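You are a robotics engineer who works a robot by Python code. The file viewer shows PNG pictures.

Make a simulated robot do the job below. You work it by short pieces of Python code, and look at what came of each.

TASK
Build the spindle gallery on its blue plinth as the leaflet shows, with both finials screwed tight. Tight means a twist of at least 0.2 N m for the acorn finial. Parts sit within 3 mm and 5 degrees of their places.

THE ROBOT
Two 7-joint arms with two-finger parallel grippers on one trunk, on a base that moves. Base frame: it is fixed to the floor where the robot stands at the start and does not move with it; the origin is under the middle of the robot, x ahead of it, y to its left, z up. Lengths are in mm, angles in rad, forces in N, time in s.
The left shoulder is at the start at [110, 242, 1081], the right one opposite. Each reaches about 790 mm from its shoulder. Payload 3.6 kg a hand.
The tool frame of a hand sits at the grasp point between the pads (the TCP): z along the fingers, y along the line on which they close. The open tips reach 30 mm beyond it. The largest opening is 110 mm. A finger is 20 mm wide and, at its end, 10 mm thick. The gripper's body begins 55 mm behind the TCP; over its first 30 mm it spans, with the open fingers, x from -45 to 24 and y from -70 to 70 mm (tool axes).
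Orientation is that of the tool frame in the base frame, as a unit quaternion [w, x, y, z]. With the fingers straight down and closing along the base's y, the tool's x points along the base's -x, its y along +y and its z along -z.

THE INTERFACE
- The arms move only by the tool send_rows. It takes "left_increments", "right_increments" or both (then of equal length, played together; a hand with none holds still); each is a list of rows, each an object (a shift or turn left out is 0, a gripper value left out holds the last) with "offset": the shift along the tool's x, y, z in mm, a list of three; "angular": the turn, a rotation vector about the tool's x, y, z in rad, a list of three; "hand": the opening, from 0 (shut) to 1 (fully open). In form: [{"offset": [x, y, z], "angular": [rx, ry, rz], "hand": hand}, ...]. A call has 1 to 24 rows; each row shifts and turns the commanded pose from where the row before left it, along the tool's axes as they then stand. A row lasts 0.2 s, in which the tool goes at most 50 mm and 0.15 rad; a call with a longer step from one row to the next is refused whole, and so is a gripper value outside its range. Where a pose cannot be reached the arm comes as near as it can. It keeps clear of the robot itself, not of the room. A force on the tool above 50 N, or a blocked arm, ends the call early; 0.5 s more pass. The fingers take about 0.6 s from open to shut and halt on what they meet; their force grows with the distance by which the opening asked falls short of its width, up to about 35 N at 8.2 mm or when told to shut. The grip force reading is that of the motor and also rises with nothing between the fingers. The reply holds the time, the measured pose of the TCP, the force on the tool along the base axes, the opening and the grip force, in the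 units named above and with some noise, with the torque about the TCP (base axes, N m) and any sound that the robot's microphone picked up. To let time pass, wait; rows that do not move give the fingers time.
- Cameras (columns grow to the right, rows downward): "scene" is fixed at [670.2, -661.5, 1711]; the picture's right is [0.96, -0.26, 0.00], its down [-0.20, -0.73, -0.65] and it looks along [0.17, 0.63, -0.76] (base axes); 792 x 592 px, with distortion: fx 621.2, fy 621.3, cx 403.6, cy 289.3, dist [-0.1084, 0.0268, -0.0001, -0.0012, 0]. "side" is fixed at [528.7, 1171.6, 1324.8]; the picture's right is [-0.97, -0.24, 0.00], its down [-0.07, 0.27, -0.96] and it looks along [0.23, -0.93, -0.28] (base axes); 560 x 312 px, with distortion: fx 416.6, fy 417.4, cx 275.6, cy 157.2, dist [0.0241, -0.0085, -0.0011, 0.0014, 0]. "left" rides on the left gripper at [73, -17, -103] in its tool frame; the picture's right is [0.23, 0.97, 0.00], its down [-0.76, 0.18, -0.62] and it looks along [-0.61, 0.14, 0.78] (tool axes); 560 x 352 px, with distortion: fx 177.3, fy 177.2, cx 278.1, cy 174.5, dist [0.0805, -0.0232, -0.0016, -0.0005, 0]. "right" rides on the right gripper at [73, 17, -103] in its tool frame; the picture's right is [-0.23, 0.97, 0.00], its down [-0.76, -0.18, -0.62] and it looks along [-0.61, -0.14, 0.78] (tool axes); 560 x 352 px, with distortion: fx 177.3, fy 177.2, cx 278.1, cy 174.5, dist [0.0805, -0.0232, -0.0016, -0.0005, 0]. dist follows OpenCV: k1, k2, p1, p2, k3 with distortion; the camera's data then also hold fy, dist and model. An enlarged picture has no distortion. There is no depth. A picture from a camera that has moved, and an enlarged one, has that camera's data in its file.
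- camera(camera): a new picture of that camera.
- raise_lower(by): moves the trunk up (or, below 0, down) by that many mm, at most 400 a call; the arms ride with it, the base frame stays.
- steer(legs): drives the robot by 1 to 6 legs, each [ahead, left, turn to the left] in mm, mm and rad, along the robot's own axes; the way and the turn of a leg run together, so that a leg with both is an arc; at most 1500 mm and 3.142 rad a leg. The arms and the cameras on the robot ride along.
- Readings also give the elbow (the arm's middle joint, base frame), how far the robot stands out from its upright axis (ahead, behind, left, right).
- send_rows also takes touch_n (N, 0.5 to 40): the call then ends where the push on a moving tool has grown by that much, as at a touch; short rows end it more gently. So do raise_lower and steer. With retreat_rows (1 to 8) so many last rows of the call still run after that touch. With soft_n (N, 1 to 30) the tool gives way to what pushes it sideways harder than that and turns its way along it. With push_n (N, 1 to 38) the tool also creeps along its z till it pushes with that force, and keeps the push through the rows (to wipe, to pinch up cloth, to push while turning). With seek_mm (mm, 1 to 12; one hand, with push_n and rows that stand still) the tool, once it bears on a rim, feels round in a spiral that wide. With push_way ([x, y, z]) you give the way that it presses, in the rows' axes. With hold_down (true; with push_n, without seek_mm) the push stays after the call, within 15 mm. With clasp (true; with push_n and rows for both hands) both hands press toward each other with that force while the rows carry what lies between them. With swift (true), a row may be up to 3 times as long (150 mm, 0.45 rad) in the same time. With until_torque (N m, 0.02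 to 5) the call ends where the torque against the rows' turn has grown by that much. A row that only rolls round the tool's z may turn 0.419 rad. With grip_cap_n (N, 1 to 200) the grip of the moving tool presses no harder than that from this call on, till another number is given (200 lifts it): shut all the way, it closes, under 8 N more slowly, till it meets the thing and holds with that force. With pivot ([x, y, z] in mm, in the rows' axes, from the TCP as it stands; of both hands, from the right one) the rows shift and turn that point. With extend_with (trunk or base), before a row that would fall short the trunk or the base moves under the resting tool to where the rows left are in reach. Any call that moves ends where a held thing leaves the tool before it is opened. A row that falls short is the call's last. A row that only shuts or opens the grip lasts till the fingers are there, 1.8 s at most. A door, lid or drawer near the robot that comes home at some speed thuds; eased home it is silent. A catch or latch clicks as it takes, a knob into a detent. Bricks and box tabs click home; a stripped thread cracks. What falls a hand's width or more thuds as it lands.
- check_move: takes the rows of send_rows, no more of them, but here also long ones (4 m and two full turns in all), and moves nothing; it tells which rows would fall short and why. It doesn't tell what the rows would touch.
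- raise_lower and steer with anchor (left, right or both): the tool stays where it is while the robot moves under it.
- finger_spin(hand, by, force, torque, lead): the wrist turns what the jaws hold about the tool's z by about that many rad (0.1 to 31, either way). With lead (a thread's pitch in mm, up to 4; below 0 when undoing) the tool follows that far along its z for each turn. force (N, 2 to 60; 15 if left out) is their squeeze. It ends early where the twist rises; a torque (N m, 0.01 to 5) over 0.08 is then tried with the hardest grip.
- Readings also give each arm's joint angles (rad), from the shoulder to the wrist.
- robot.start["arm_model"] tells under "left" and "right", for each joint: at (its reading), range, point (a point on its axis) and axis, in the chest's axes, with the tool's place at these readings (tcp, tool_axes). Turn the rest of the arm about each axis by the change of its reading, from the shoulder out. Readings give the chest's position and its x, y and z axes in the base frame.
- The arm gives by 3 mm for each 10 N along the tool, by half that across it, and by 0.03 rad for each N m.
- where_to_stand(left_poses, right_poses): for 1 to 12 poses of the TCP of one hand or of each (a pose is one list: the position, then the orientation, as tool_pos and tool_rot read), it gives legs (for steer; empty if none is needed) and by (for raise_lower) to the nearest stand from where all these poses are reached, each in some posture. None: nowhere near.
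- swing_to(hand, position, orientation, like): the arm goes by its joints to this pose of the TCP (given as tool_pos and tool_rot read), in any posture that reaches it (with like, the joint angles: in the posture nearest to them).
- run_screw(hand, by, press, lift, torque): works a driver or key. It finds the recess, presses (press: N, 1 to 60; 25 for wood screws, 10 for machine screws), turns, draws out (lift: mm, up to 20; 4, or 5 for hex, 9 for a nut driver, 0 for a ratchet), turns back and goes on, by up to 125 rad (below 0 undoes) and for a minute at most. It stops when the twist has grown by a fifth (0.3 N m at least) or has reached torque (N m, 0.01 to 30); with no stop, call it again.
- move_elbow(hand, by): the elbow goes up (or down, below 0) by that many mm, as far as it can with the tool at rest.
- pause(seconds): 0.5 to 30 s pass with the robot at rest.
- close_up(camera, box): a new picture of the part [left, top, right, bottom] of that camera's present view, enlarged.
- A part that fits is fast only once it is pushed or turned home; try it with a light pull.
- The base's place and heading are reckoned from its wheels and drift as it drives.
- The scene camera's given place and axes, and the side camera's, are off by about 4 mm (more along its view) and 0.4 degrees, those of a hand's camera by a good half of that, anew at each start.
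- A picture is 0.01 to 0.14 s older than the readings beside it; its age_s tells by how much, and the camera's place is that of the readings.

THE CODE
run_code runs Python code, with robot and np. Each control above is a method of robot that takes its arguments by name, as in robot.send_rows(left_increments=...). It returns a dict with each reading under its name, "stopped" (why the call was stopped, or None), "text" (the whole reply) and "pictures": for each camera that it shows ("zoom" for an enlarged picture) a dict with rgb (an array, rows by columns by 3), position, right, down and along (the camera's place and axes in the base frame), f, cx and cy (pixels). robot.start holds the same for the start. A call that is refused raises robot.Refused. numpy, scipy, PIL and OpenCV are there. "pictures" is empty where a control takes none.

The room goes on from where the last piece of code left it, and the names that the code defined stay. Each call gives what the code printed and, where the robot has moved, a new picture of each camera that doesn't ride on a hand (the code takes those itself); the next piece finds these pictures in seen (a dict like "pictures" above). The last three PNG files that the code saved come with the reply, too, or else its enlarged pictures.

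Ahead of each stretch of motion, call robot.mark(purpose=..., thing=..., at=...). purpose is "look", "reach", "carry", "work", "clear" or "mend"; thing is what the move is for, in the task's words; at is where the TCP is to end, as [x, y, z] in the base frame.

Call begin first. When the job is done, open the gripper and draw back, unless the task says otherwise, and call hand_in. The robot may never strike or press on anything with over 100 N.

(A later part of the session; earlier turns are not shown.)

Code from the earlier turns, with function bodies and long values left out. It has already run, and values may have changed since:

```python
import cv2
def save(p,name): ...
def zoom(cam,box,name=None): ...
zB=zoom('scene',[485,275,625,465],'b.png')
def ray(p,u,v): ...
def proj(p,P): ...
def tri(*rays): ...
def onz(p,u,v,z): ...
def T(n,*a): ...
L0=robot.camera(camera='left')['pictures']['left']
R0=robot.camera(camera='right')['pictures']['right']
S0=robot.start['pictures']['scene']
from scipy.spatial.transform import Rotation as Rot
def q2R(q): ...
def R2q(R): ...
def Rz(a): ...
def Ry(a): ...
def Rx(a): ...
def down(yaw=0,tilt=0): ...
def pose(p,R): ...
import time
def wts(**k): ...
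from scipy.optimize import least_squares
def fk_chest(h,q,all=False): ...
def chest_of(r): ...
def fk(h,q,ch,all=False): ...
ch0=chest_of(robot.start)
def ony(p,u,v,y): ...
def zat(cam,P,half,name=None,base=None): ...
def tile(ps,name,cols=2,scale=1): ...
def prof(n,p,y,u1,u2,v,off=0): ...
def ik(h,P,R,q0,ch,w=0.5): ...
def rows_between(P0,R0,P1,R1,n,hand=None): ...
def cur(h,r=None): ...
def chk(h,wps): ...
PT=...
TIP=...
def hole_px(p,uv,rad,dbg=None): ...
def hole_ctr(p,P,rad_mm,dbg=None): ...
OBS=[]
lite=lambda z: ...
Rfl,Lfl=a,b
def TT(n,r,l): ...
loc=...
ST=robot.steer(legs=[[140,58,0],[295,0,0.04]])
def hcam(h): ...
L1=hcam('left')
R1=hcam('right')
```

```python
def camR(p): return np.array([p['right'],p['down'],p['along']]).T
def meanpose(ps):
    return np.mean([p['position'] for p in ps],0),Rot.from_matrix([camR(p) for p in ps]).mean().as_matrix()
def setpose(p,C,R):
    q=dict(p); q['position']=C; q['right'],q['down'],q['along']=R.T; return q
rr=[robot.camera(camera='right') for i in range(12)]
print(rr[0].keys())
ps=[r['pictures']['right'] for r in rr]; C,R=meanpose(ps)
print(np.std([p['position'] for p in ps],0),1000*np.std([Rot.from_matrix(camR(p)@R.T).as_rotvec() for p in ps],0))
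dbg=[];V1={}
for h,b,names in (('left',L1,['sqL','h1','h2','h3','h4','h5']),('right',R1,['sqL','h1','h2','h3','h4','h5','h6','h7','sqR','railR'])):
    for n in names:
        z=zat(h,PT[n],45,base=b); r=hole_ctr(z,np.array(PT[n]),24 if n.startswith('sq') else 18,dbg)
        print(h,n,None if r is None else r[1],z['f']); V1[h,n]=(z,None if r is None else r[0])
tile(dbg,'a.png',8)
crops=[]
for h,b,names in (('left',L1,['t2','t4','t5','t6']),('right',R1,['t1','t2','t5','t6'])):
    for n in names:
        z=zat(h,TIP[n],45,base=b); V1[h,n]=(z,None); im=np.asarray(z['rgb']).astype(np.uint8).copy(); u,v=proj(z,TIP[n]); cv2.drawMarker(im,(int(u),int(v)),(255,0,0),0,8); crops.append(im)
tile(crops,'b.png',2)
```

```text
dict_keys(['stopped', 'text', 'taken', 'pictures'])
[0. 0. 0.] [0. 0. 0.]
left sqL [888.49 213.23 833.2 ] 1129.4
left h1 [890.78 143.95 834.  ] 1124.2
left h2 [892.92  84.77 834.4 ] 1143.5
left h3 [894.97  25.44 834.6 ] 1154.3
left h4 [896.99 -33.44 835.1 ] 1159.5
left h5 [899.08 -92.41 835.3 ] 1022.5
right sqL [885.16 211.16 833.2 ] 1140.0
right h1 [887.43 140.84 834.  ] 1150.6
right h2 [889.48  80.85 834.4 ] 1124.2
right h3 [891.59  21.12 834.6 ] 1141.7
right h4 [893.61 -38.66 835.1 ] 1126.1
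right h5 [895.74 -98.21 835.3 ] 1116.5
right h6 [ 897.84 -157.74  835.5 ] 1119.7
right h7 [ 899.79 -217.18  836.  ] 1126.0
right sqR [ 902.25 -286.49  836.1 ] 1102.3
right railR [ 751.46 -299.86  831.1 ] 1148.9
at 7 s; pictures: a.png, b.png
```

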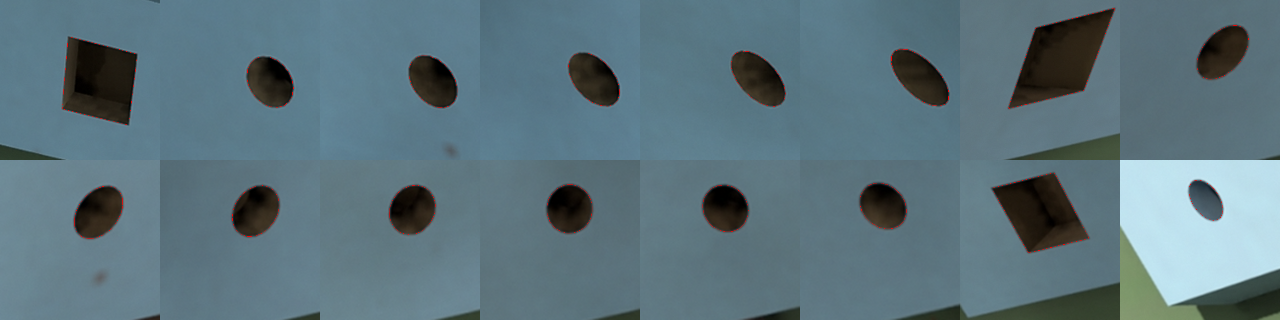

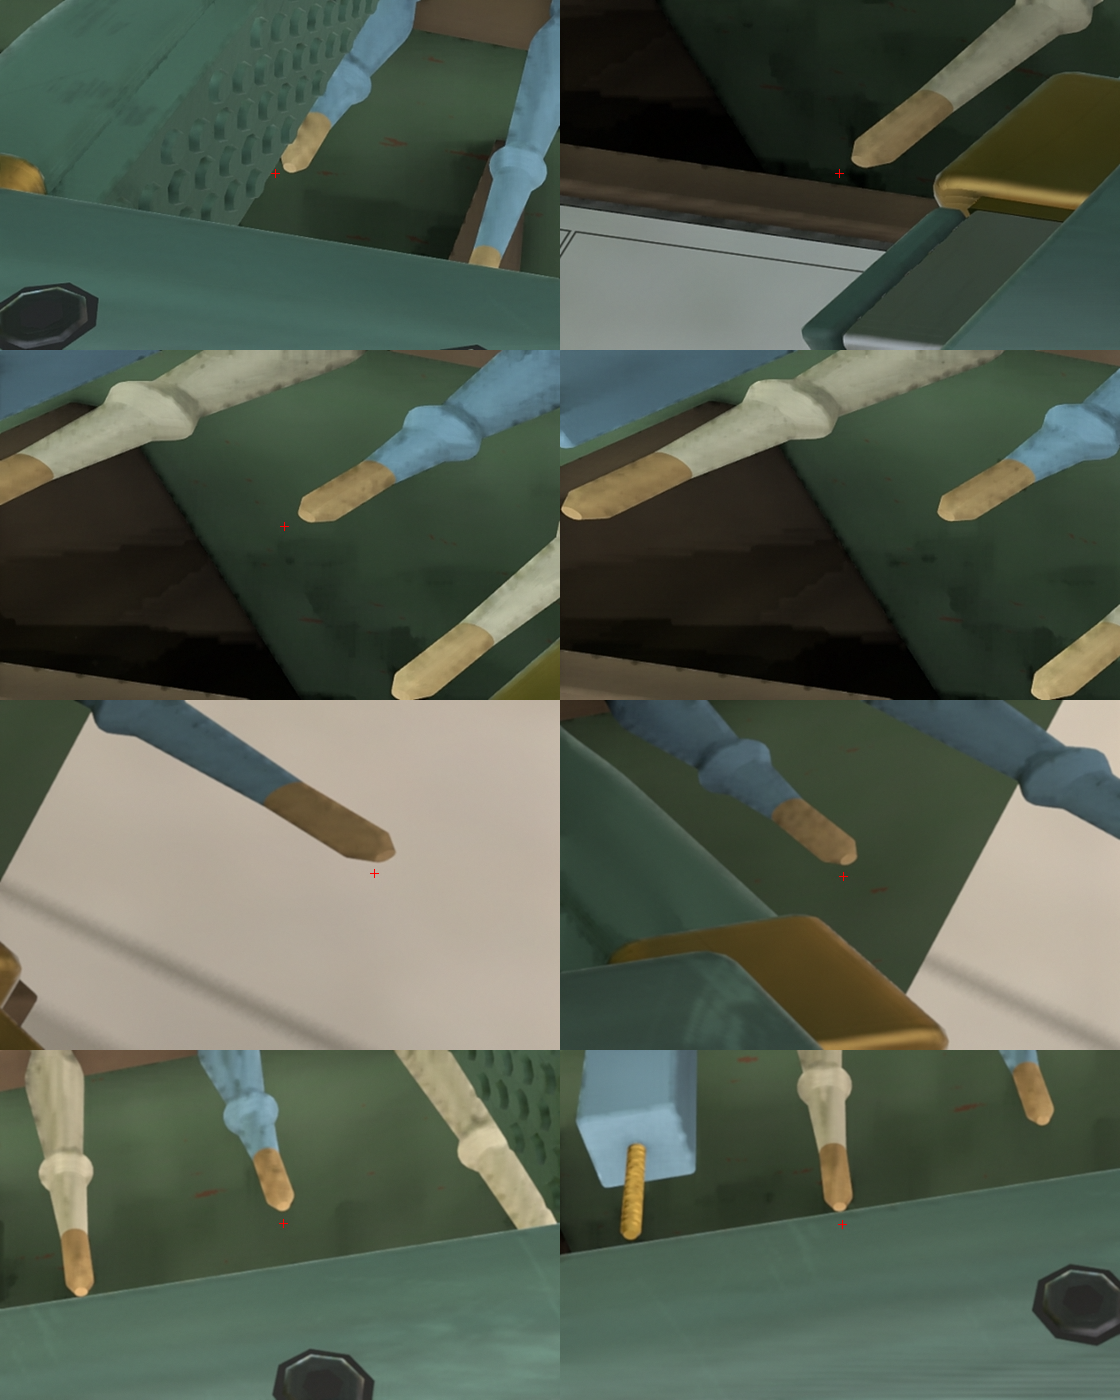

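```python
HOB=[]  # (hand, view, name, picture, uv)
for (h,n),(z,uv) in V1.items():
    if uv is not None: HOB.append((h,1,n,lite(z),uv))
for h,n,m,uv in [('left','t2','t2',(289,169)),('left','t4','t4',(297,162)),('left','t5','t5',(304,166)),('left','t6','t6',(12,162)),('right','t1','t1',(386,155)),('right','t2','t2',(288,160)),('right','t5','t5',(283,157)),('right','t6','t6',(279,157)),('right','t7','t6',(70,185))]:
    HOB.append((h,1,n,lite(V1[h,m][0]),np.array(uv,float)))
MNT={}
for h,a,b in (('left',L0,L1),('right',R0,R1)):
    o=[]
    for p,s in ((a,robot.start),(b,ST)):
        P,R=cur(h,s); o.append((R.T@(p['position']-P),R.T@camR(p))); print(h,o[-1][0],Rot.from_matrix(o[-1][1]).as_rotvec()*1000)
    MNT[h]=(np.mean([x[0] for x in o],0),Rot.from_matrix([x[1] for x in o]).mean().as_matrix())
HI={'h1':3,'h2':2,'h3':1,'h4':0,'h5':-1,'h6':-2,'h7':-3}
def corr(p,d):
    R=camR(p); return setpose(p,p['position']+R@d[:3],R@Rot.from_rotvec(d[3:]/1000).as_matrix())
FREE=dict(TIP); FREE['railL']=PT['railL']; FREE['railR']=PT['railR']
def bundle(verbose=True):
    global CC,VC,W,PL
    views=sorted({(o[0],o[1]) for o in HOB}); names=list(FREE); cams=['scene','side','left','right']
    x0=np.r_[896,-37,833,36,60,250,np.zeros(24+6*len(views)),np.ravel([FREE[n] for n in names])]
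    def unpack(x):
        a=x[3]/1000; e=np.array([-np.sin(a),np.cos(a),0]); W={n:x[:3]+e*k*x[4] for n,k in HI.items()}; W['sqL']=x[:3]+e*x[5]; W['sqR']=x[:3]-e*x[5]
        CC={c:x[6+6*i:12+6*i] for i,c in enumerate(cams)}; VC={v:x[30+6*i:36+6*i] for i,v in enumerate(views)}
        k=30+6*len(views)
        for i,n in enumerate(names): W[n]=x[k+3*i:k+3*i+3]
        return W,CC,VC
    def f(x):
        W,CC,VC=unpack(x); r=[]
        for c,n,p,uv in OBS: r.append((proj(corr(p,CC[c]),W[n])-uv)/(0.5 if n[0]=='t' else 0.3))
        for h,v,n,p,uv in HOB: r.append((proj(corr(p,CC[h]+vcam(h,VC[h,v])),W[n])-uv)/(1.0 if n[0]=='t' else 0.4))
        for c in cams: r.append(CC[c]/(np.array([6,6,9,9,9,9]) if c in('scene','side') else np.array([2,2,3,4,4,4])))
        for v in views: r.append(VC[v]/np.array([.3,.3,.3,2,2,2]))
        r.append([(x[4]-60)/0.02])
        return np.concatenate(r)
    s=least_squares(f,x0,loss='soft_l1',f_scale=2); W,CC,VC=unpack(s.x); PL=s.x[:6]
    if verbose:
        sd=np.sqrt(np.diag(np.linalg.inv(s.jac.T@s.jac)))
        n=2*(len(OBS)+len(HOB)); print('rms',np.sqrt(np.mean(s.fun[:n]**2)),'max',np.abs(s.fun[:n]).max(),'plinth',PL,'sd',sd[:6])
        for c in cams: print(c,CC[c])
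        for v in views: print(v,VC[v])
def vcam(h,d):
    # a small change of the tool pose (tool axes) as a change of the camera pose (camera axes)
    t,R=MNT[h]; return np.r_[R.T@(d[:3]+np.cross(d[3:]/1000,t)),R.T@d[3:]]
bundle()
def ploc(P): return Rz(PL[3]/1000).T@(np.array(P)-PL[:3])
for n in FREE: print(n,W[n],ploc(W[n]))
```

```text
left [  72.34  -18.26 -104.2 ] [-566.33 -449.94 1289.76]
left [  73.08  -15.4  -103.62] [-569.56 -449.6  1289.65]
right [  75.04   16.95 -101.45] [-480.02 -602.13 1723.2 ]
right [  74.32   17.68 -102.17] [-476.3  -605.59 1720.94]
rms 0.36266648446091393 max 1.1603376158732317 plinth [895.76 -37.65 832.95  37.33  60.   249.93] sd [1.99 1.44 1.87 2.37 0.02 0.11]
scene [-1.4   4.69  0.2   7.38  0.78  1.42]
side [-2.15  2.61  2.25 -2.37  6.91 -0.26]
left [ 0.26 -0.48 -2.33  2.06 -0.68 -1.1 ]
right [ 0.48  0.86  1.04 -0.66  1.62 -0.42]
('left', 1) [ 0.02  0.   -0.01  0.42  0.35 -0.09]
('right', 1) [-0.02  0.01 -0.   -0.18 -0.1  -0.29]
t1 [1031.23  215.33  990.11] [144.81 247.74 157.16]
t2 [1033.89  153.41  945.74] [145.16 185.77 112.78]
t3 [1035.9    91.52  964.96] [144.86 123.85 132.01]
t4 [1038.43   29.45 1000.16] [145.07  61.73 167.2 ]
t5 [1040.7   -32.4   945.85] [145.03  -0.16 112.89]
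t6 [1043.16  -94.16  966.71] [145.18 -61.97 133.75]
t7 [1045.11 -156.04  964.92] [ 144.83 -123.88  131.96]
t8 [1047.57 -217.95  966.67] [ 144.97 -185.84  133.72]
t9 [1049.85 -279.99  989.85] [ 144.94 -247.92  156.89]
railL [734.32 198.07 826.86] [-152.53  241.57   -6.1 ]
railR [ 752.96 -301.53  826.97] [-152.55 -258.37   -5.99]
at 7 s; pictures: none, as the robot has not moved
```

```python
print(R1['position'],V1['right','h1'][0]['position'],V1['right','t6'][0]['position'])
for i in range(4):
    r=robot.camera(camera='right'); print(r['pictures']['right']['position'],r['taken'],r['text'][:300]); time.sleep(0.3)
r=robot.check_move(right_increments=[{'offset':[0,0,0]}]); print(r)
for h in('left','right'):
    P,R=fk(h,ST[h+'_joint angles'],chest_of(ST)); print(P,cur(h)[0], P+R@np.array([73,17 if h=='right' else -17,-103]),(R1 if h=='right' else L1)['position'])
    P,R=fk(h,robot.start[h+'_joint angles'],ch0); print(P,cur(h,robot.start)[0], P+R@np.array([73,17 if h=='right' else -17,-103]),(R0 if h=='right' else L0)['position'])
```

```text
[ 807.2  -87.5 1182.9] [ 807.2  -87.5 1182.9] [ 807.2  -87.5 1182.9]
[ 807.2  -87.5 1182.9]  taken
[ 807.2  -87.5 1182.9]  taken
[ 807.2  -87.5 1182.9]  taken
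[ 807.2  -87.5 1182.9]  taken
{'stopped': None, 'text': 'every row is in reach', 'every row is in reach': '', 'pictures': {}}
[ 865.49  273.92 1093.5 ] [ 866.5  273.5 1093.4] [ 793.4   254.29 1196.67] [ 794.3  255.4 1197.2]
[ 437.02  193.22 1094.17] [ 437.9  194.7 1092.6] [ 363.97  176.14 1197.14] [ 365.6  176.3 1196.8]
[ 880.08 -102.07 1081.22] [ 881.7 -102.3 1080.4] [ 806.77  -87.78 1184.42] [ 807.2  -87.5 1182.9]
[ 437.76 -183.1  1082.09] [ 439.3 -181.8 1081.2] [ 364.92 -166.15 1185.22] [ 364.5 -164.7 1182.8]
at 7 s; pictures: scene, side
```

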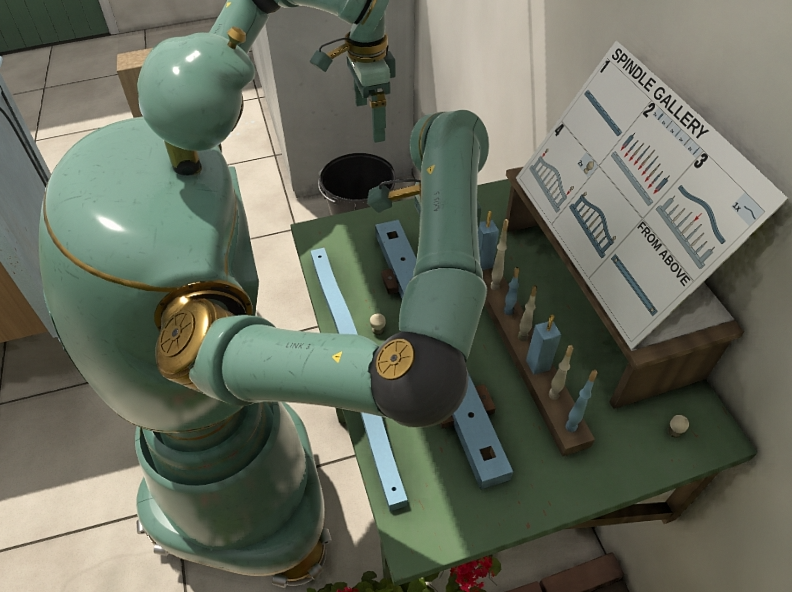

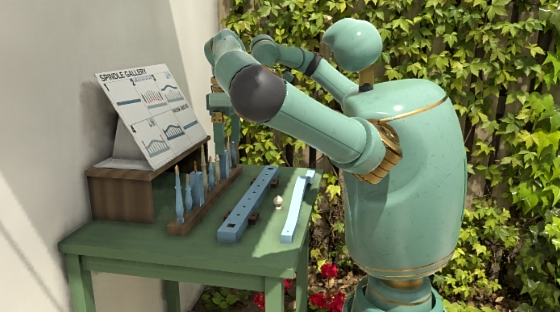

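```python
YAW=0.037
MNT={'left':(np.array([73.,-17,-103]),MNT['left'][1]),'right':(np.array([73.,17,-103]),MNT['right'][1])}
CMD={}
for h,b in (('left',L1),('right',R1)):
    R=down(YAW); CMD[h]=[(cur(h)[0]+b['position']-R@MNT[h][0])/2,R]
def pw(l): return PL[:3]+Rz(PL[3]/1000)@np.array(l,float)
def curve(P0,wps,blend=40):
    pts=[np.array(P0,float)]+[np.array(p,float) for p in wps]; out=[pts[0]]
    for i in range(1,len(pts)-1):
        a,b,c=pts[i-1:i+2]; la,lc=np.linalg.norm(a-b),np.linalg.norm(c-b)
        bl=blend[i-1] if hasattr(blend,'__len__') else blend
        if la<1e-6 or lc<1e-6: continue
        p=b+(a-b)/la*min(bl,la*(1 if i==1 else .5)); q=b+(c-b)/lc*min(bl,lc*(1 if i==len(pts)-2 else .5))
        out+=[(1-t)**2*p+2*t*(1-t)*b+t*t*q for t in np.linspace(0,1,15)]
    out.append(pts[-1]); out=np.array(out); s=np.r_[0,np.cumsum(np.linalg.norm(np.diff(out,axis=0),axis=1))]
    return out,s
def ease(n):
    v=np.minimum(1,np.minimum(np.arange(n)+.6,n-np.arange(n)-.5)/2.2); return np.cumsum(v)/v.sum()
def need(h,wps,R=None,step=36,blend=40,rspan=(0,1),**k):
    out,s=curve(CMD[h][0],wps,blend); a=0 if R is None else np.linalg.norm(Rot.from_matrix(CMD[h][1].T@R).as_rotvec())
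    for n in range(1,60):
        m=np.diff(np.r_[0,ease(n)]).max()
        if m*s[-1]<=step and m*a/(rspan[1]-rspan[0])<=0.145: return n
def plan(h,n,wps,R=None,hand=None,blend=40,rspan=(0,1),hand_at=0,**k):
    P,R0=CMD[h]; R=R0 if R is None else R; out,s=curve(P,wps,blend); dr=Rot.from_matrix(R0.T@R).as_rotvec(); rows=[]; Rp=R0
    for t in ease(n):
        Pn=np.array([np.interp(t*s[-1],s,out[:,j]) for j in range(3)]); Rn=R0@Rot.from_rotvec(dr*np.clip((t-rspan[0])/(rspan[1]-rspan[0]),0,1)).as_matrix()
        row={'offset':[float(x) for x in Rp.T@(Pn-P)],'angular':[float(x) for x in Rot.from_matrix(Rp.T@Rn).as_rotvec()]}
        if hand is not None and t>=hand_at: row['hand']=float(hand)/110
        rows.append(row); P,Rp=Pn,Rn
    return rows
def apply(h,rows):
    P,R=CMD[h]
    for r in rows: P=P+R@np.array(r.get('offset',[0,0,0]),float); R=R@Rot.from_rotvec(r.get('angular',[0,0,0])).as_matrix()
    CMD[h]=[P,R]
KNOWN=('time_s','left_','right_','trunk','robot x','stands','chest')
def brief(hs=('left','right')):
    print('t',ST['time_s'],'stopped:',ST['stopped'],[l for l in ST['text'].split('\n') if not l.startswith(KNOWN)],'chest',ST['chest position'])
    for h in hs:
        P,R=cur(h); print(' ',h,P,'-cmd',P-CMD[h][0],'rot',1000*Rot.from_matrix(R@CMD[h][1].T).as_rotvec(),'F',ST[h+'_force'],'T',ST[h+'_torque'],'open',ST[h+'_opening'],'grip',ST[h+'_grasp_force'])
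def send(rows,**k):
    global ST
    ST=robot.send_rows(**{h+'_increments':r for h,r in rows.items()},**k)
    for h,r in rows.items(): apply(h,r)
    brief(list(rows)); return ST
def mk(**spec):
    n=max(need(h,**s) for h,s in spec.items()); return {h:plan(h,n,**s) for h,s in spec.items()}
def test(rows): return robot.check_move(**{h+'_increments':r for h,r in rows.items()})['text']
RG=down(YAW-np.pi/2)
rows=mk(left=dict(wps=[pw((145,124,240)),pw((145,124,180))],R=RG,hand=58,blend=45,rspan=(0,.9)),right=dict(wps=[pw((145,-124,240)),pw((145,-124,180))],R=RG,hand=58,blend=45,rspan=(0,.9)))
print(len(rows['left']),test(rows),CMD)
print(onz(zB,328,152,929),onz(zB,386,137,929),onz(zB,409,182,929),onz(zB,352,198,929))
```

```text
15 every row is in reach {'left': [array([ 866.56,  274.29, 1093.8 ]), array([[-1.  , -0.04,  0.  ],
       [-0.04,  1.  ,  0.  ],
       [ 0.  ,  0.  , -1.  ]])], 'right': [array([ 881.24, -102.04, 1080.15]), array([[-1.  , -0.04,  0.  ],
       [-0.04,  1.  ,  0.  ],
       [ 0.  ,  0.  , -1.  ]])]}
[1027.73 -144.29  929.  ] [1061.02 -143.19  929.  ] [1060.26 -173.3   929.  ] [1027.84 -174.9   929.  ]
at 7 s; pictures: scene, side
```

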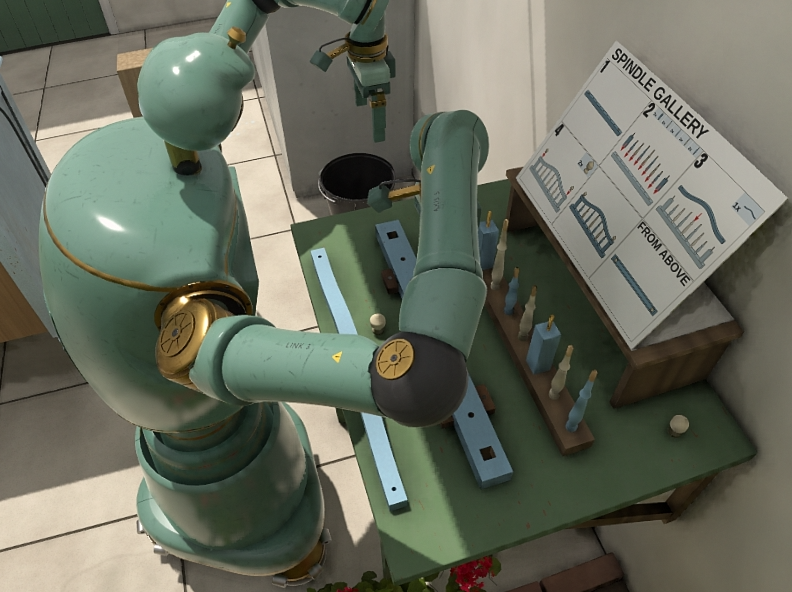

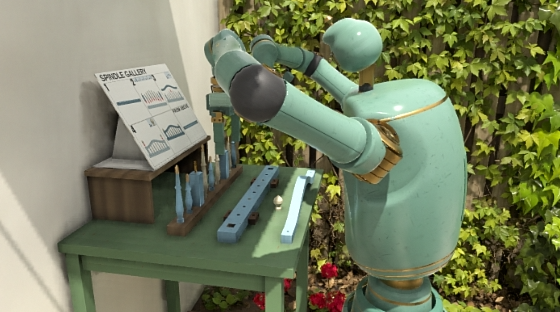

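```python
def mark(p,t,at): robot.mark(purpose=p,thing=t,at=[round(float(x),1) for x in at])
mark('reach','the two posts',pw((145,-124,92)))
send(rows); print(ST['left_joint angles'],ST['right_joint angles'])
L2=hcam('left');R2=hcam('right')
def overlay(p,pts,col=(255,0,0)):
    im=np.asarray(p['rgb']).astype(np.uint8).copy()
    for P in pts:
        if (np.array(P)-p['position'])@p['along']<0.35*np.linalg.norm(np.array(P)-p['position']): continue
        u,v=proj(p,P)
        if abs(u)<3000 and abs(v)<3000: cv2.circle(im,(int(u*16),int(v*16)),20,col,-1,cv2.LINE_AA,4)
    return im
tile([overlay(corr(L2,CC['left']),W.values()),overlay(corr(R2,CC['right']),W.values())],'a.png',1,1.7)
```

```text
t 10.8 stopped: None ["left joints allow a turn about the tool's z of: [3.491, -3.142]", "right joints allow a turn about the tool's z of: [4.887, -1.396]"] chest [526.5, 66.9, 1087.5]
  left [1034.8   90.1 1012.2] -cmd [-1.23 -1.58 -0.75] rot [ 2.88 -2.78  2.6 ] F [-0.4, -0.4, 0.0] T [-0.03, -0.03, 0.0] open 58.0 grip 0.0
  right [1043.9 -156.6 1013.9] -cmd [-1.39 -0.45  0.95] rot [-4.32  4.16 -0.23] F [-0.6, -0.4, 0.0] T [0.0, -0.04, 0.02] open 58.0 grip 0.1
[1.883, -0.005, -1.197, 0.981, 2.363, -2.468, 0.358] [2.152, 0.639, -1.709, 1.347, -2.037, 2.087, -1.576]
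at 11 s; pictures: scene, side, a.png
```

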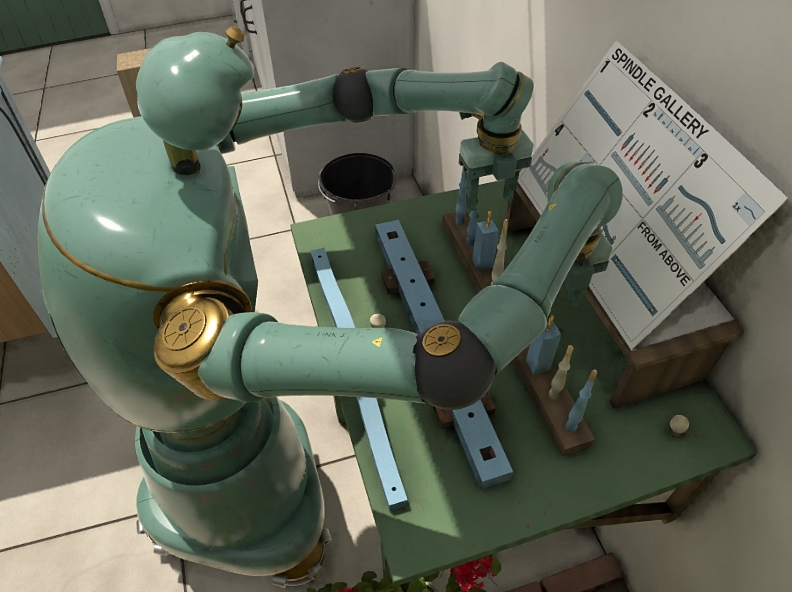

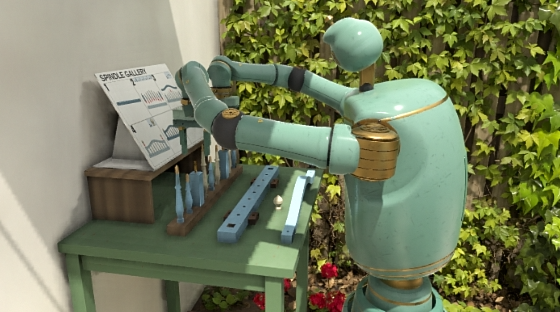

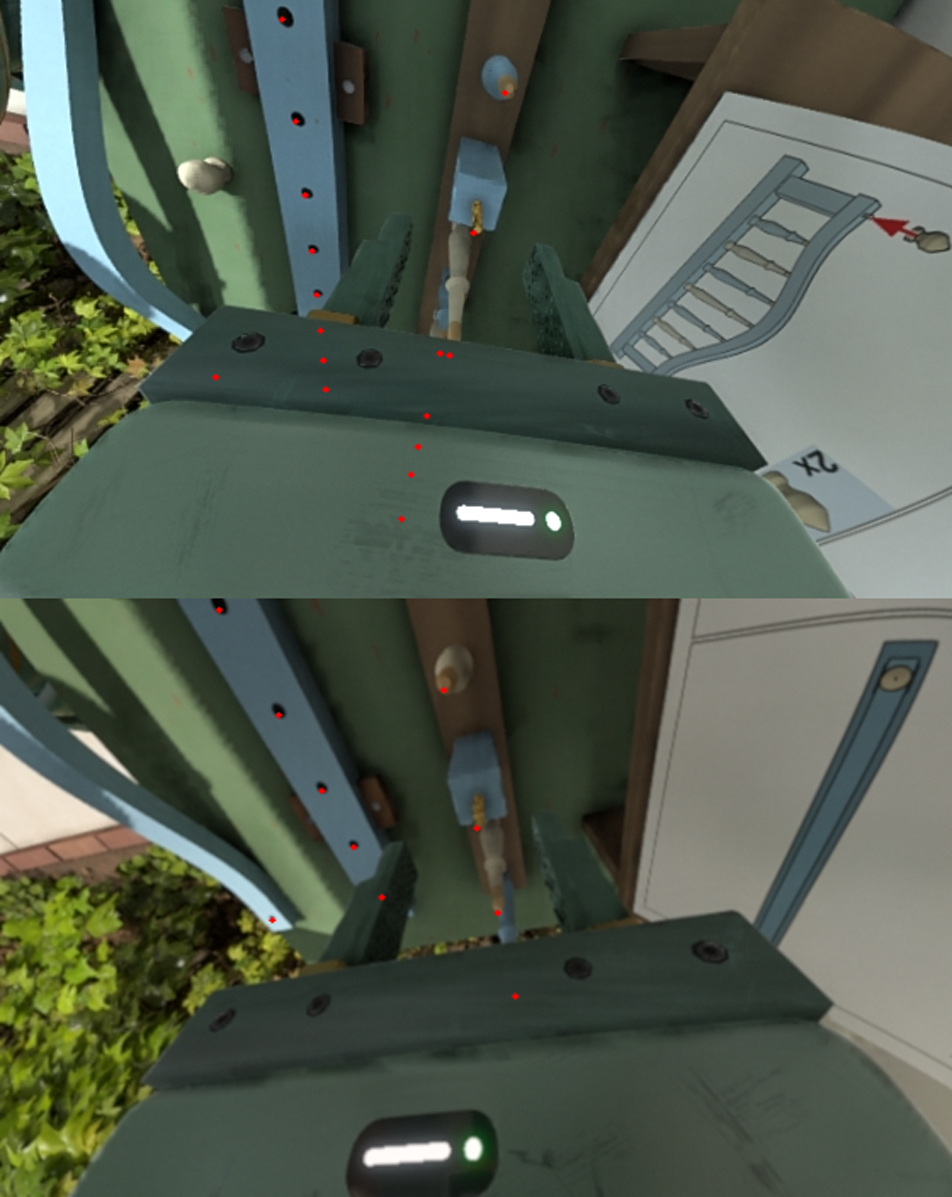

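```python
def toolest(h,pic,st=None):
    P,R=cur(h,st); Rp=camR(pic)@MNT[h][1].T; Rm=Rot.from_matrix([R,Rp]).mean().as_matrix()
    return (P+pic['position']-Rp@MNT[h][0])/2,Rm
def withtool(h,p,T): return setpose(p,T[0]+T[1]@MNT[h][0],T[1]@MNT[h][1])
VT={}
ST1={'left_tool_pos':[866.5,273.5,1093.4],'left_tool_rot':[-0.001,-0.02,1.0,-0.001],'right_tool_pos':[881.7,-102.3,1080.4],'right_tool_rot':[-0.002,-0.018,1.0,0.001]}
VT['left',1]=toolest('left',L1,ST1);VT['right',1]=toolest('right',R1,ST1)
HOB=[(h,v,n,withtool(h,p,VT[h,v]),uv) for h,v,n,p,uv in HOB]
def hz(h,v,b,P,half=45):
    return withtool(h,zat(h,P,half,base=corr(withtool(h,b,VT[h,v]),CC[h])),VT[h,v])
def addholes(h,v,b,names,dbg=None):
    if (h,v) not in VT: VT[h,v]=toolest(h,b)
    for n in names:
        z=hz(h,v,b,W[n]); r=hole_ctr(corr(z,CC[h]),W[n],26 if n.startswith('sq') else 14,dbg)
        if r is None: print(h,n,'none'); continue
        size=np.sqrt(r[2]) if n.startswith('sq') else 2*np.sqrt(r[2]/np.pi); ok=abs(size-(20.4 if n[0]=='s' else 6.9 if n[0]=='r' else 10.25))<0.4 and np.linalg.norm(r[1]-W[n])<7
        print(h,n,r[1]-W[n],'%.2f'%size,ok)
        if ok: HOB.append((h,v,n,lite(z),r[0]))
dbg=[]
addholes('left',2,L2,['h1','h2','h3','h4','h5'],dbg); addholes('right',2,R2,['h5','h6','h7','sqR','railR'],dbg)
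Z={}
def crop(z,uv,half=35,k=4):
    im=np.pad(np.asarray(z['rgb']).astype(np.uint8),((200,200),(200,200),(0,0))); u,v=np.round(uv).astype(int)
    c=cv2.resize(im[v-half+200:v+half+200,u-half+200:u+half+200],None,fx=k,fy=k,interpolation=cv2.INTER_CUBIC)
    return c,(lambda a,b:np.array([u-half+(a%(2*half*k)+.5)/k-.5,v-half+(b%(2*half*k)+.5)/k-.5]))
crops=[]
for h,b,names in (('left',L2,['t2','t3']),('right',R2,['t6','t7','t8'])):
    for n in names:
        z=hz(h,2,b,W[n]); c,f=crop(z,proj(corr(z,CC[h]),W[n]),50,3); Z[h,n]=(z,f); crops.append(c)
tile(crops,'a.png',3); tile(dbg,'b.png',5)
fL=zoom('left',[205,100,345,190]); fR=zoom('right',[205,100,345,190]); tile([fL,fR],'c.png',1,2)
```

```text
left h1 [2.37 1.81 0.  ] 10.26 True
left h2 [2.2  2.11 0.  ] 10.25 True
left h3 [2.15 2.53 0.  ] 10.21 True
left h4 [2.06 2.93 0.  ] 10.18 True
left h5 [1.91 3.15 0.  ] 10.16 True
right h5 [2.18 1.12 0.  ] 10.22 True
right h6 [2.09 1.13 0.  ] 10.19 True
right h7 [2.01 1.   0.  ] 10.13 True
right sqR none
right railR [1.94 1.02 0.  ] 6.50 False
at 11 s; pictures: a.png, b.png, c.png
```

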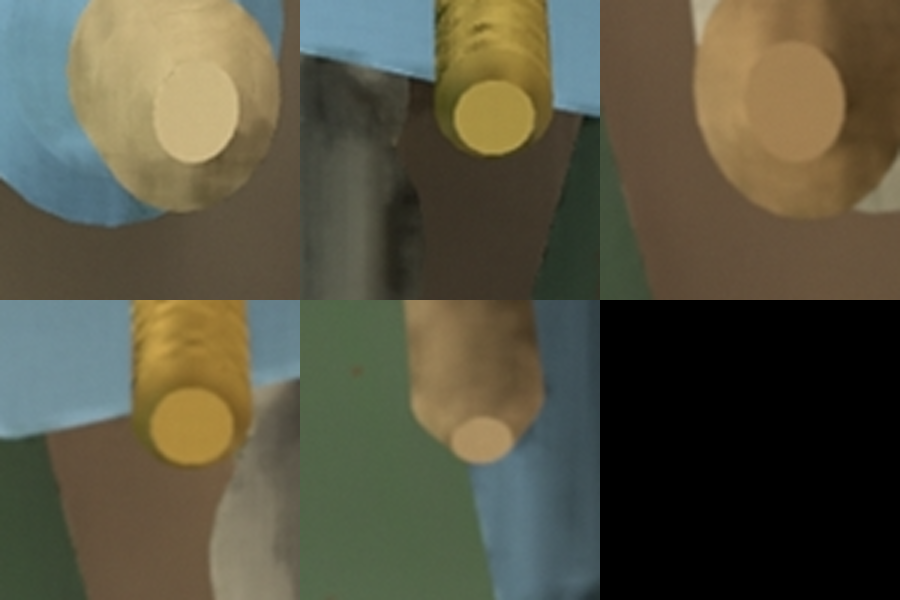

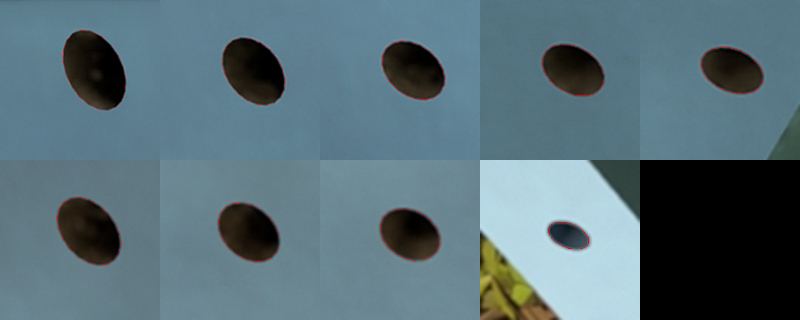

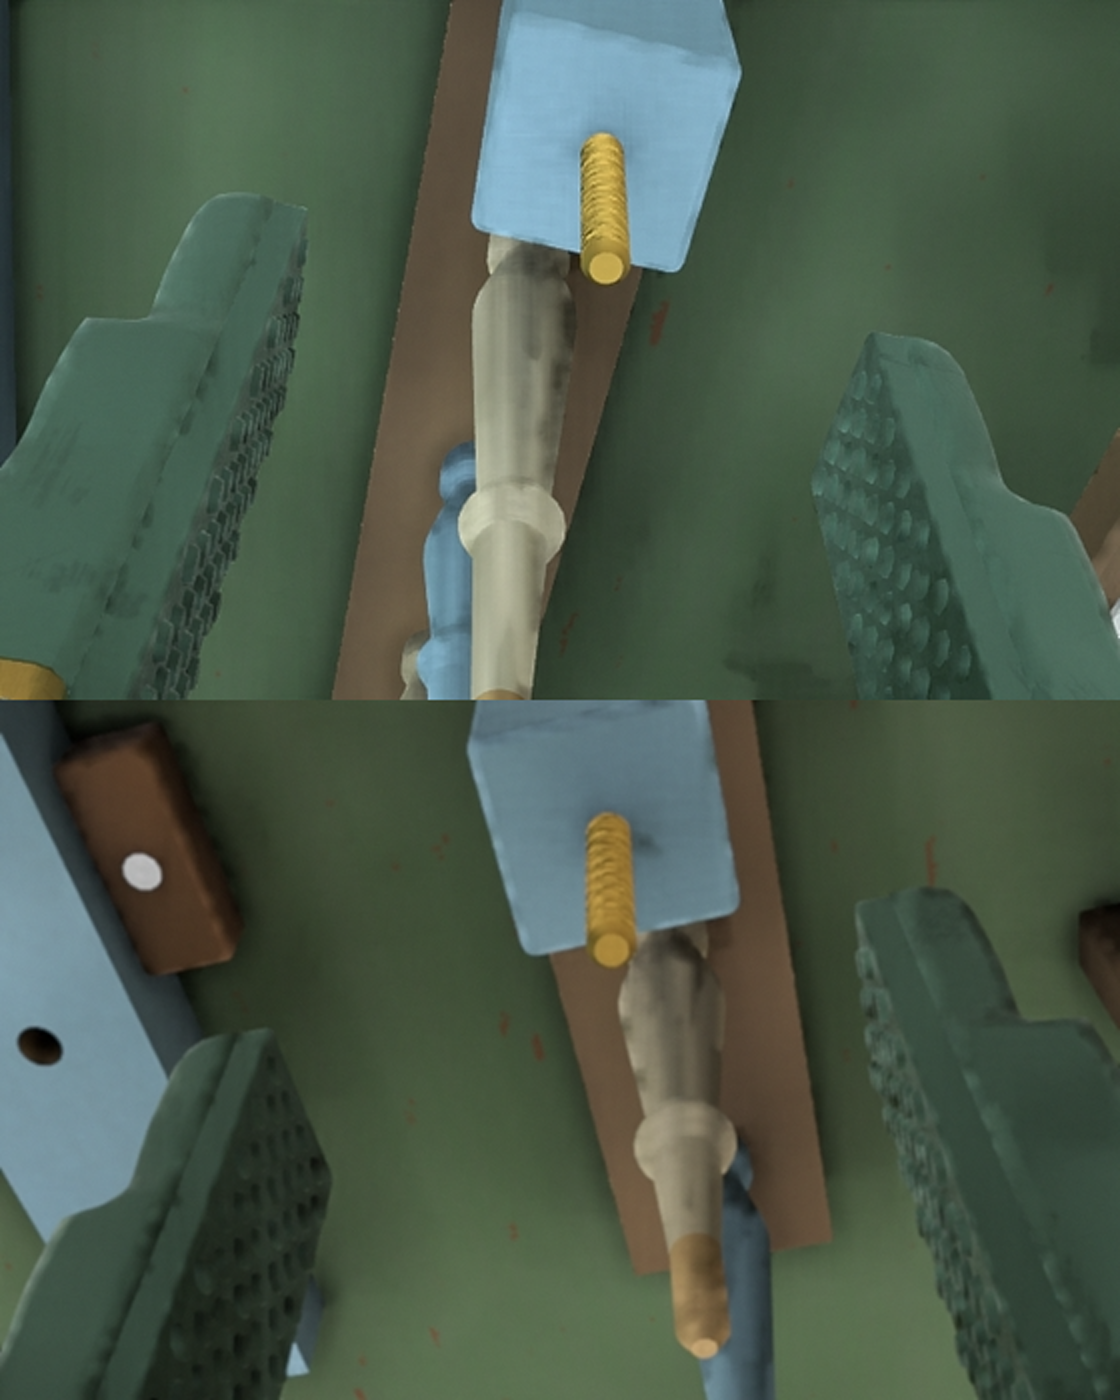

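```python
for k,uv in [(('left','t2'),(196,111)),(('left','t3'),(494,117)),(('right','t6'),(796,102)),(('right','t7'),(191,426)),(('right','t8'),(483,440))]:
    z,f=Z[k]; HOB.append((k[0],2,k[1],lite(z),f(*uv)))
def intool(h,p): return setpose(lite(p),MNT[h][0],MNT[h][1])
GOB=[]
d2=lambda u,v:(np.array([u,v])+.5)/2-.5
for h,z,l in (('left',fL,[((1,-1),(307,208)),((1,1),(872,332)),((-1,1),(812,485))]),('right',fR,[((1,-1),(269,328)),((-1,-1),(331,478)),((1,1),(856,203))])):
    for s,uv in l: GOB.append((h,('f',s[0],s[1],29.),intool(h,z),d2(*uv)))
crops=[];SZ=[]
for h,l in (('left',[(146,201),(217,211),(358,232),(410,240)]),('right',[(130,248),(187,239),(340,218),(418,208)])):
    b=L2 if h=='left' else R2
    for u,v in l:
        z=zoom(h,[u-80,v-50,u+80,v+50]); o,d=ray(b,u,v); c,f=crop(z,proj(z,o+60*d),50,3); SZ.append((h,z,f)); crops.append(np.clip(c*1.6,0,255))
tile(crops,'a.png',4)
```

```text
at 11 s; pictures: a.png
```

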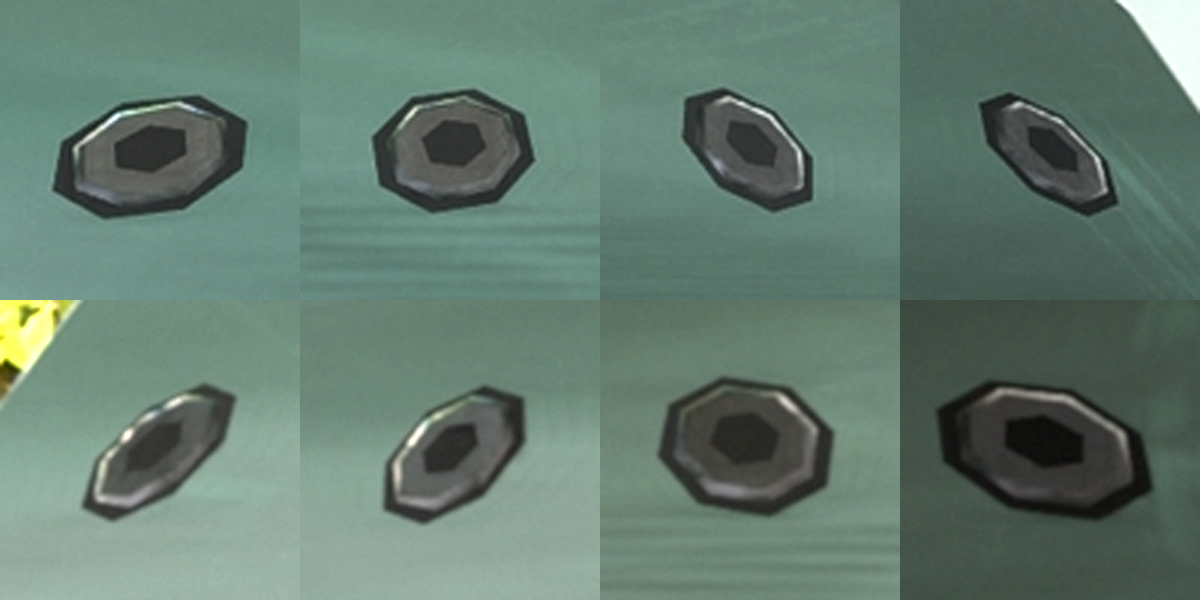

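```python
for i,((h,z,f),uv) in enumerate(zip(SZ,[(151,148),(455,143),(752,145),(1054,148),(153,447),(451,447),(745,438),(1044,441)])):
    GOB.append((h,('s',[-1,-1,1,1][i%4],[0,1,1,0][i%4]),intool(h,z),f(*uv)))
def bundle(verbose=True):
    global CC,VC,W,PL,GP
    views=sorted({(o[0],o[1]) for o in HOB}); names=list(FREE); cams=['scene','side','left','right']
    x0=np.r_[PL,np.zeros(24+6*len(views)),np.ravel([FREE[n] for n in names]),10,30,0,24,-62,48,25]
    def unpack(x):
        a=x[3]/1000; e=np.array([-np.sin(a),np.cos(a),0]); W={n:x[:3]+e*k*x[4] for n,k in HI.items()}; W['sqL']=x[:3]+e*x[5]; W['sqR']=x[:3]-e*x[5]
        CC={c:x[6+6*i:12+6*i] for i,c in enumerate(cams)}; VC={v:x[30+6*i:36+6*i] for i,v in enumerate(views)}
        k=30+6*len(views)
        for i,n in enumerate(names): W[n]=x[k+3*i:k+3*i+3]
        return W,CC,VC
    def f(x):
        W,CC,VC=unpack(x); r=[]; g=x[-7:]
        for c,n,p,uv in OBS: r.append((proj(corr(p,CC[c]),W[n])-uv)/(0.5 if n[0]=='t' else 0.3))
        for h,v,n,p,uv in HOB: r.append((proj(corr(p,CC[h]+vcam(h,VC[h,v])),W[n])-uv)/(1.0 if n[0]=='t' else 0.4))
        for h,s,p,uv in GOB:
            P=[s[1]*g[0],s[2]*(s[3]+g[2]),g[1]] if s[0]=='f' else [g[3],s[1]*g[5+s[2]],g[4]]
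            r.append((proj(corr(p,CC[h]),P)-uv)/(1.0 if s[0]=='f' else 0.5))
        for c in cams: r.append(CC[c]/(np.array([6,6,9,9,9,9]) if c in('scene','side') else np.array([2,2,3,4,4,4])))
        for v in views: r.append(VC[v]/np.array([.6,.6,.6,2,2,2]))
        r.append([(x[4]-60)/0.02,(g[0]-10)/1,(g[1]-30)/1,g[2]/.7])
        return np.concatenate(r)
    s=least_squares(f,x0,loss='soft_l1',f_scale=2); W,CC,VC=unpack(s.x); PL=s.x[:6]; GP=s.x[-7:]
    if verbose:
        sd=np.sqrt(np.diag(np.linalg.inv(s.jac.T@s.jac)))
        n=2*(len(OBS)+len(HOB)); print('rms',np.sqrt(np.mean(s.fun[:n]**2)),'max',np.abs(s.fun[:n]).max(),'plinth',PL,'sd',sd[:6]); print('grip',GP,s.fun[n:n+2*len(GOB)])
        for i,c in enumerate(cams): print(c,CC[c],sd[6+6*i:12+6*i])
        for v in views: print(v,VC[v])
bundle()
def vtool(h,v):
    P,R=VT[h,v]; d=VC[h,v]; return P+R@d[:3],R@Rot.from_rotvec(d[3:]/1000).as_matrix()
for n in FREE: print(n,W[n],ploc(W[n]))
for h in('left','right'):
    P,R=vtool(h,2); print(h,ploc(P),P-CMD[h][0],1000*Rot.from_matrix(R@down(PL[3]/1000-np.pi/2).T).as_rotvec())
```

```text
rms 0.3915967315953268 max 1.2467229978623777 plinth [897.81 -37.6  830.66  38.58  60.   249.98] sd [0.46 0.38 1.16 1.11 0.02 0.11]
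grip [  9.9   29.56   1.28  23.64 -64.98  46.35  25.42] [-0.05  0.87  0.57  0.12  0.28 -1.98 -0.09 -0.54  0.79  1.34 -0.36 -0.22
 -0.1   0.55  0.04 -0.02 -0.06 -0.85  0.06  0.4   0.16 -0.86 -0.26  0.44
 -0.07  0.09  0.09  0.04]
scene [1.26 5.54 1.97 7.18 0.06 0.45] [1.46 1.13 1.   0.7  1.39 1.39]
side [-2.37  4.53  2.95 -2.44  5.6  -0.43] [1.61 1.29 0.96 0.48 1.2  1.33]
left [ 0.53  0.7  -0.86  2.91  1.44 -3.4 ] [0.17 0.59 1.06 1.38 1.18 0.73]
right [ 0.59 -0.52  4.04 -1.24  2.66 -1.18] [0.17 0.59 1.04 1.41 1.15 0.69]
('left', 1) [-0.   -0.22  0.96 -1.11 -0.61  1.34]
('left', 2) [ 0.16 -0.64 -0.01 -0.29 -0.13  0.62]
('right', 1) [-0.42  0.11 -0.47  1.15  0.02 -0.41]
('right', 2) [-0.02  0.14 -0.41  1.53  0.94 -0.47]
t1 [1032.96  215.6   987.9 ] [144.82 247.79 157.23]
t2 [1035.71  153.71  943.5 ] [145.17 185.85 112.84]
t3 [1037.9    91.73  962.76] [144.98 123.83 132.1 ]
t4 [1040.4    29.66  997.99] [145.08  61.71 167.33]
t5 [1042.77  -32.16  943.62] [145.06  -0.16 112.96]
t6 [1045.24  -93.91  964.49] [145.15 -61.96 133.83]
t7 [1047.41 -155.78  962.63] [ 144.93 -123.86  131.97]
t8 [1049.88 -217.75  964.48] [ 145.01 -185.88  133.81]
t9 [1052.24 -279.77  987.63] [ 144.98 -247.95  156.97]
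railL [736.02 197.96 824.55] [-152.58  241.62   -6.11]
railR [ 755.3  -301.67  824.6 ] [-152.59 -258.38   -6.06]
left [141.73 122.49 181.78] [-1.32 -1.4  -0.52] [ 2.37 -2.12  1.46]
right [ 141.04 -123.79  183.39] [-1.77  0.3   1.1 ] [-3.01  4.7  -2.91]
at 11 s; pictures: none, as the robot has not moved
```

```python
ERR={}
def seterr(h,T): ERR[h]=(T[0]-CMD[h][0],T[1]@CMD[h][1].T)
for h in('left','right'): seterr(h,vtool(h,2))
RG=down(PL[3]/1000-np.pi/2)
def spec(h,lw,R=None,**k):
    return dict(wps=[pw(l)-ERR[h][0] for l in lw],R=None if R is None else ERR[h][1].T@R,**k)
rows=mk(left=spec('left',[(145,124,150),(145,124,92)],RG,step=26),right=spec('right',[(145,-124,150),(145,-124,92)],RG,step=26))
for h in rows: rows[h]+=[{'hand':0.0},{},{}]
mark('reach','the two posts',pw((145,-124,92)))
send(rows)
L3=hcam('left');R3=hcam('right'); tile([overlay(corr(L3,CC['left']),W.values()),overlay(corr(R3,CC['right']),W.values())],'a.png',1,1.7)
```

```text
t 13.6 stopped: None ["left joints allow a turn about the tool's z of: [3.491, -3.316]", "right joints allow a turn about the tool's z of: [4.712, -1.571]"] chest [526.8, 67.3, 1086.9]
  left [1038.4   95.   923.2] -cmd [-0.84  1.69  0.02] rot [-0.56  3.49  4.05] F [-1.5, -0.2, -0.2] T [-0.03, 0.0, -0.02] open 31.3 grip 34.9
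  right [1047.8 -155.6  923.8] -cmd [-1.46  0.61  2.24] rot [-0.11  1.93 -5.97] F [-0.8, -0.4, 1.7] T [-0.01, -0.01, 0.01] open 31.5 grip 34.6
at 14 s; pictures: scene, side, a.png
```

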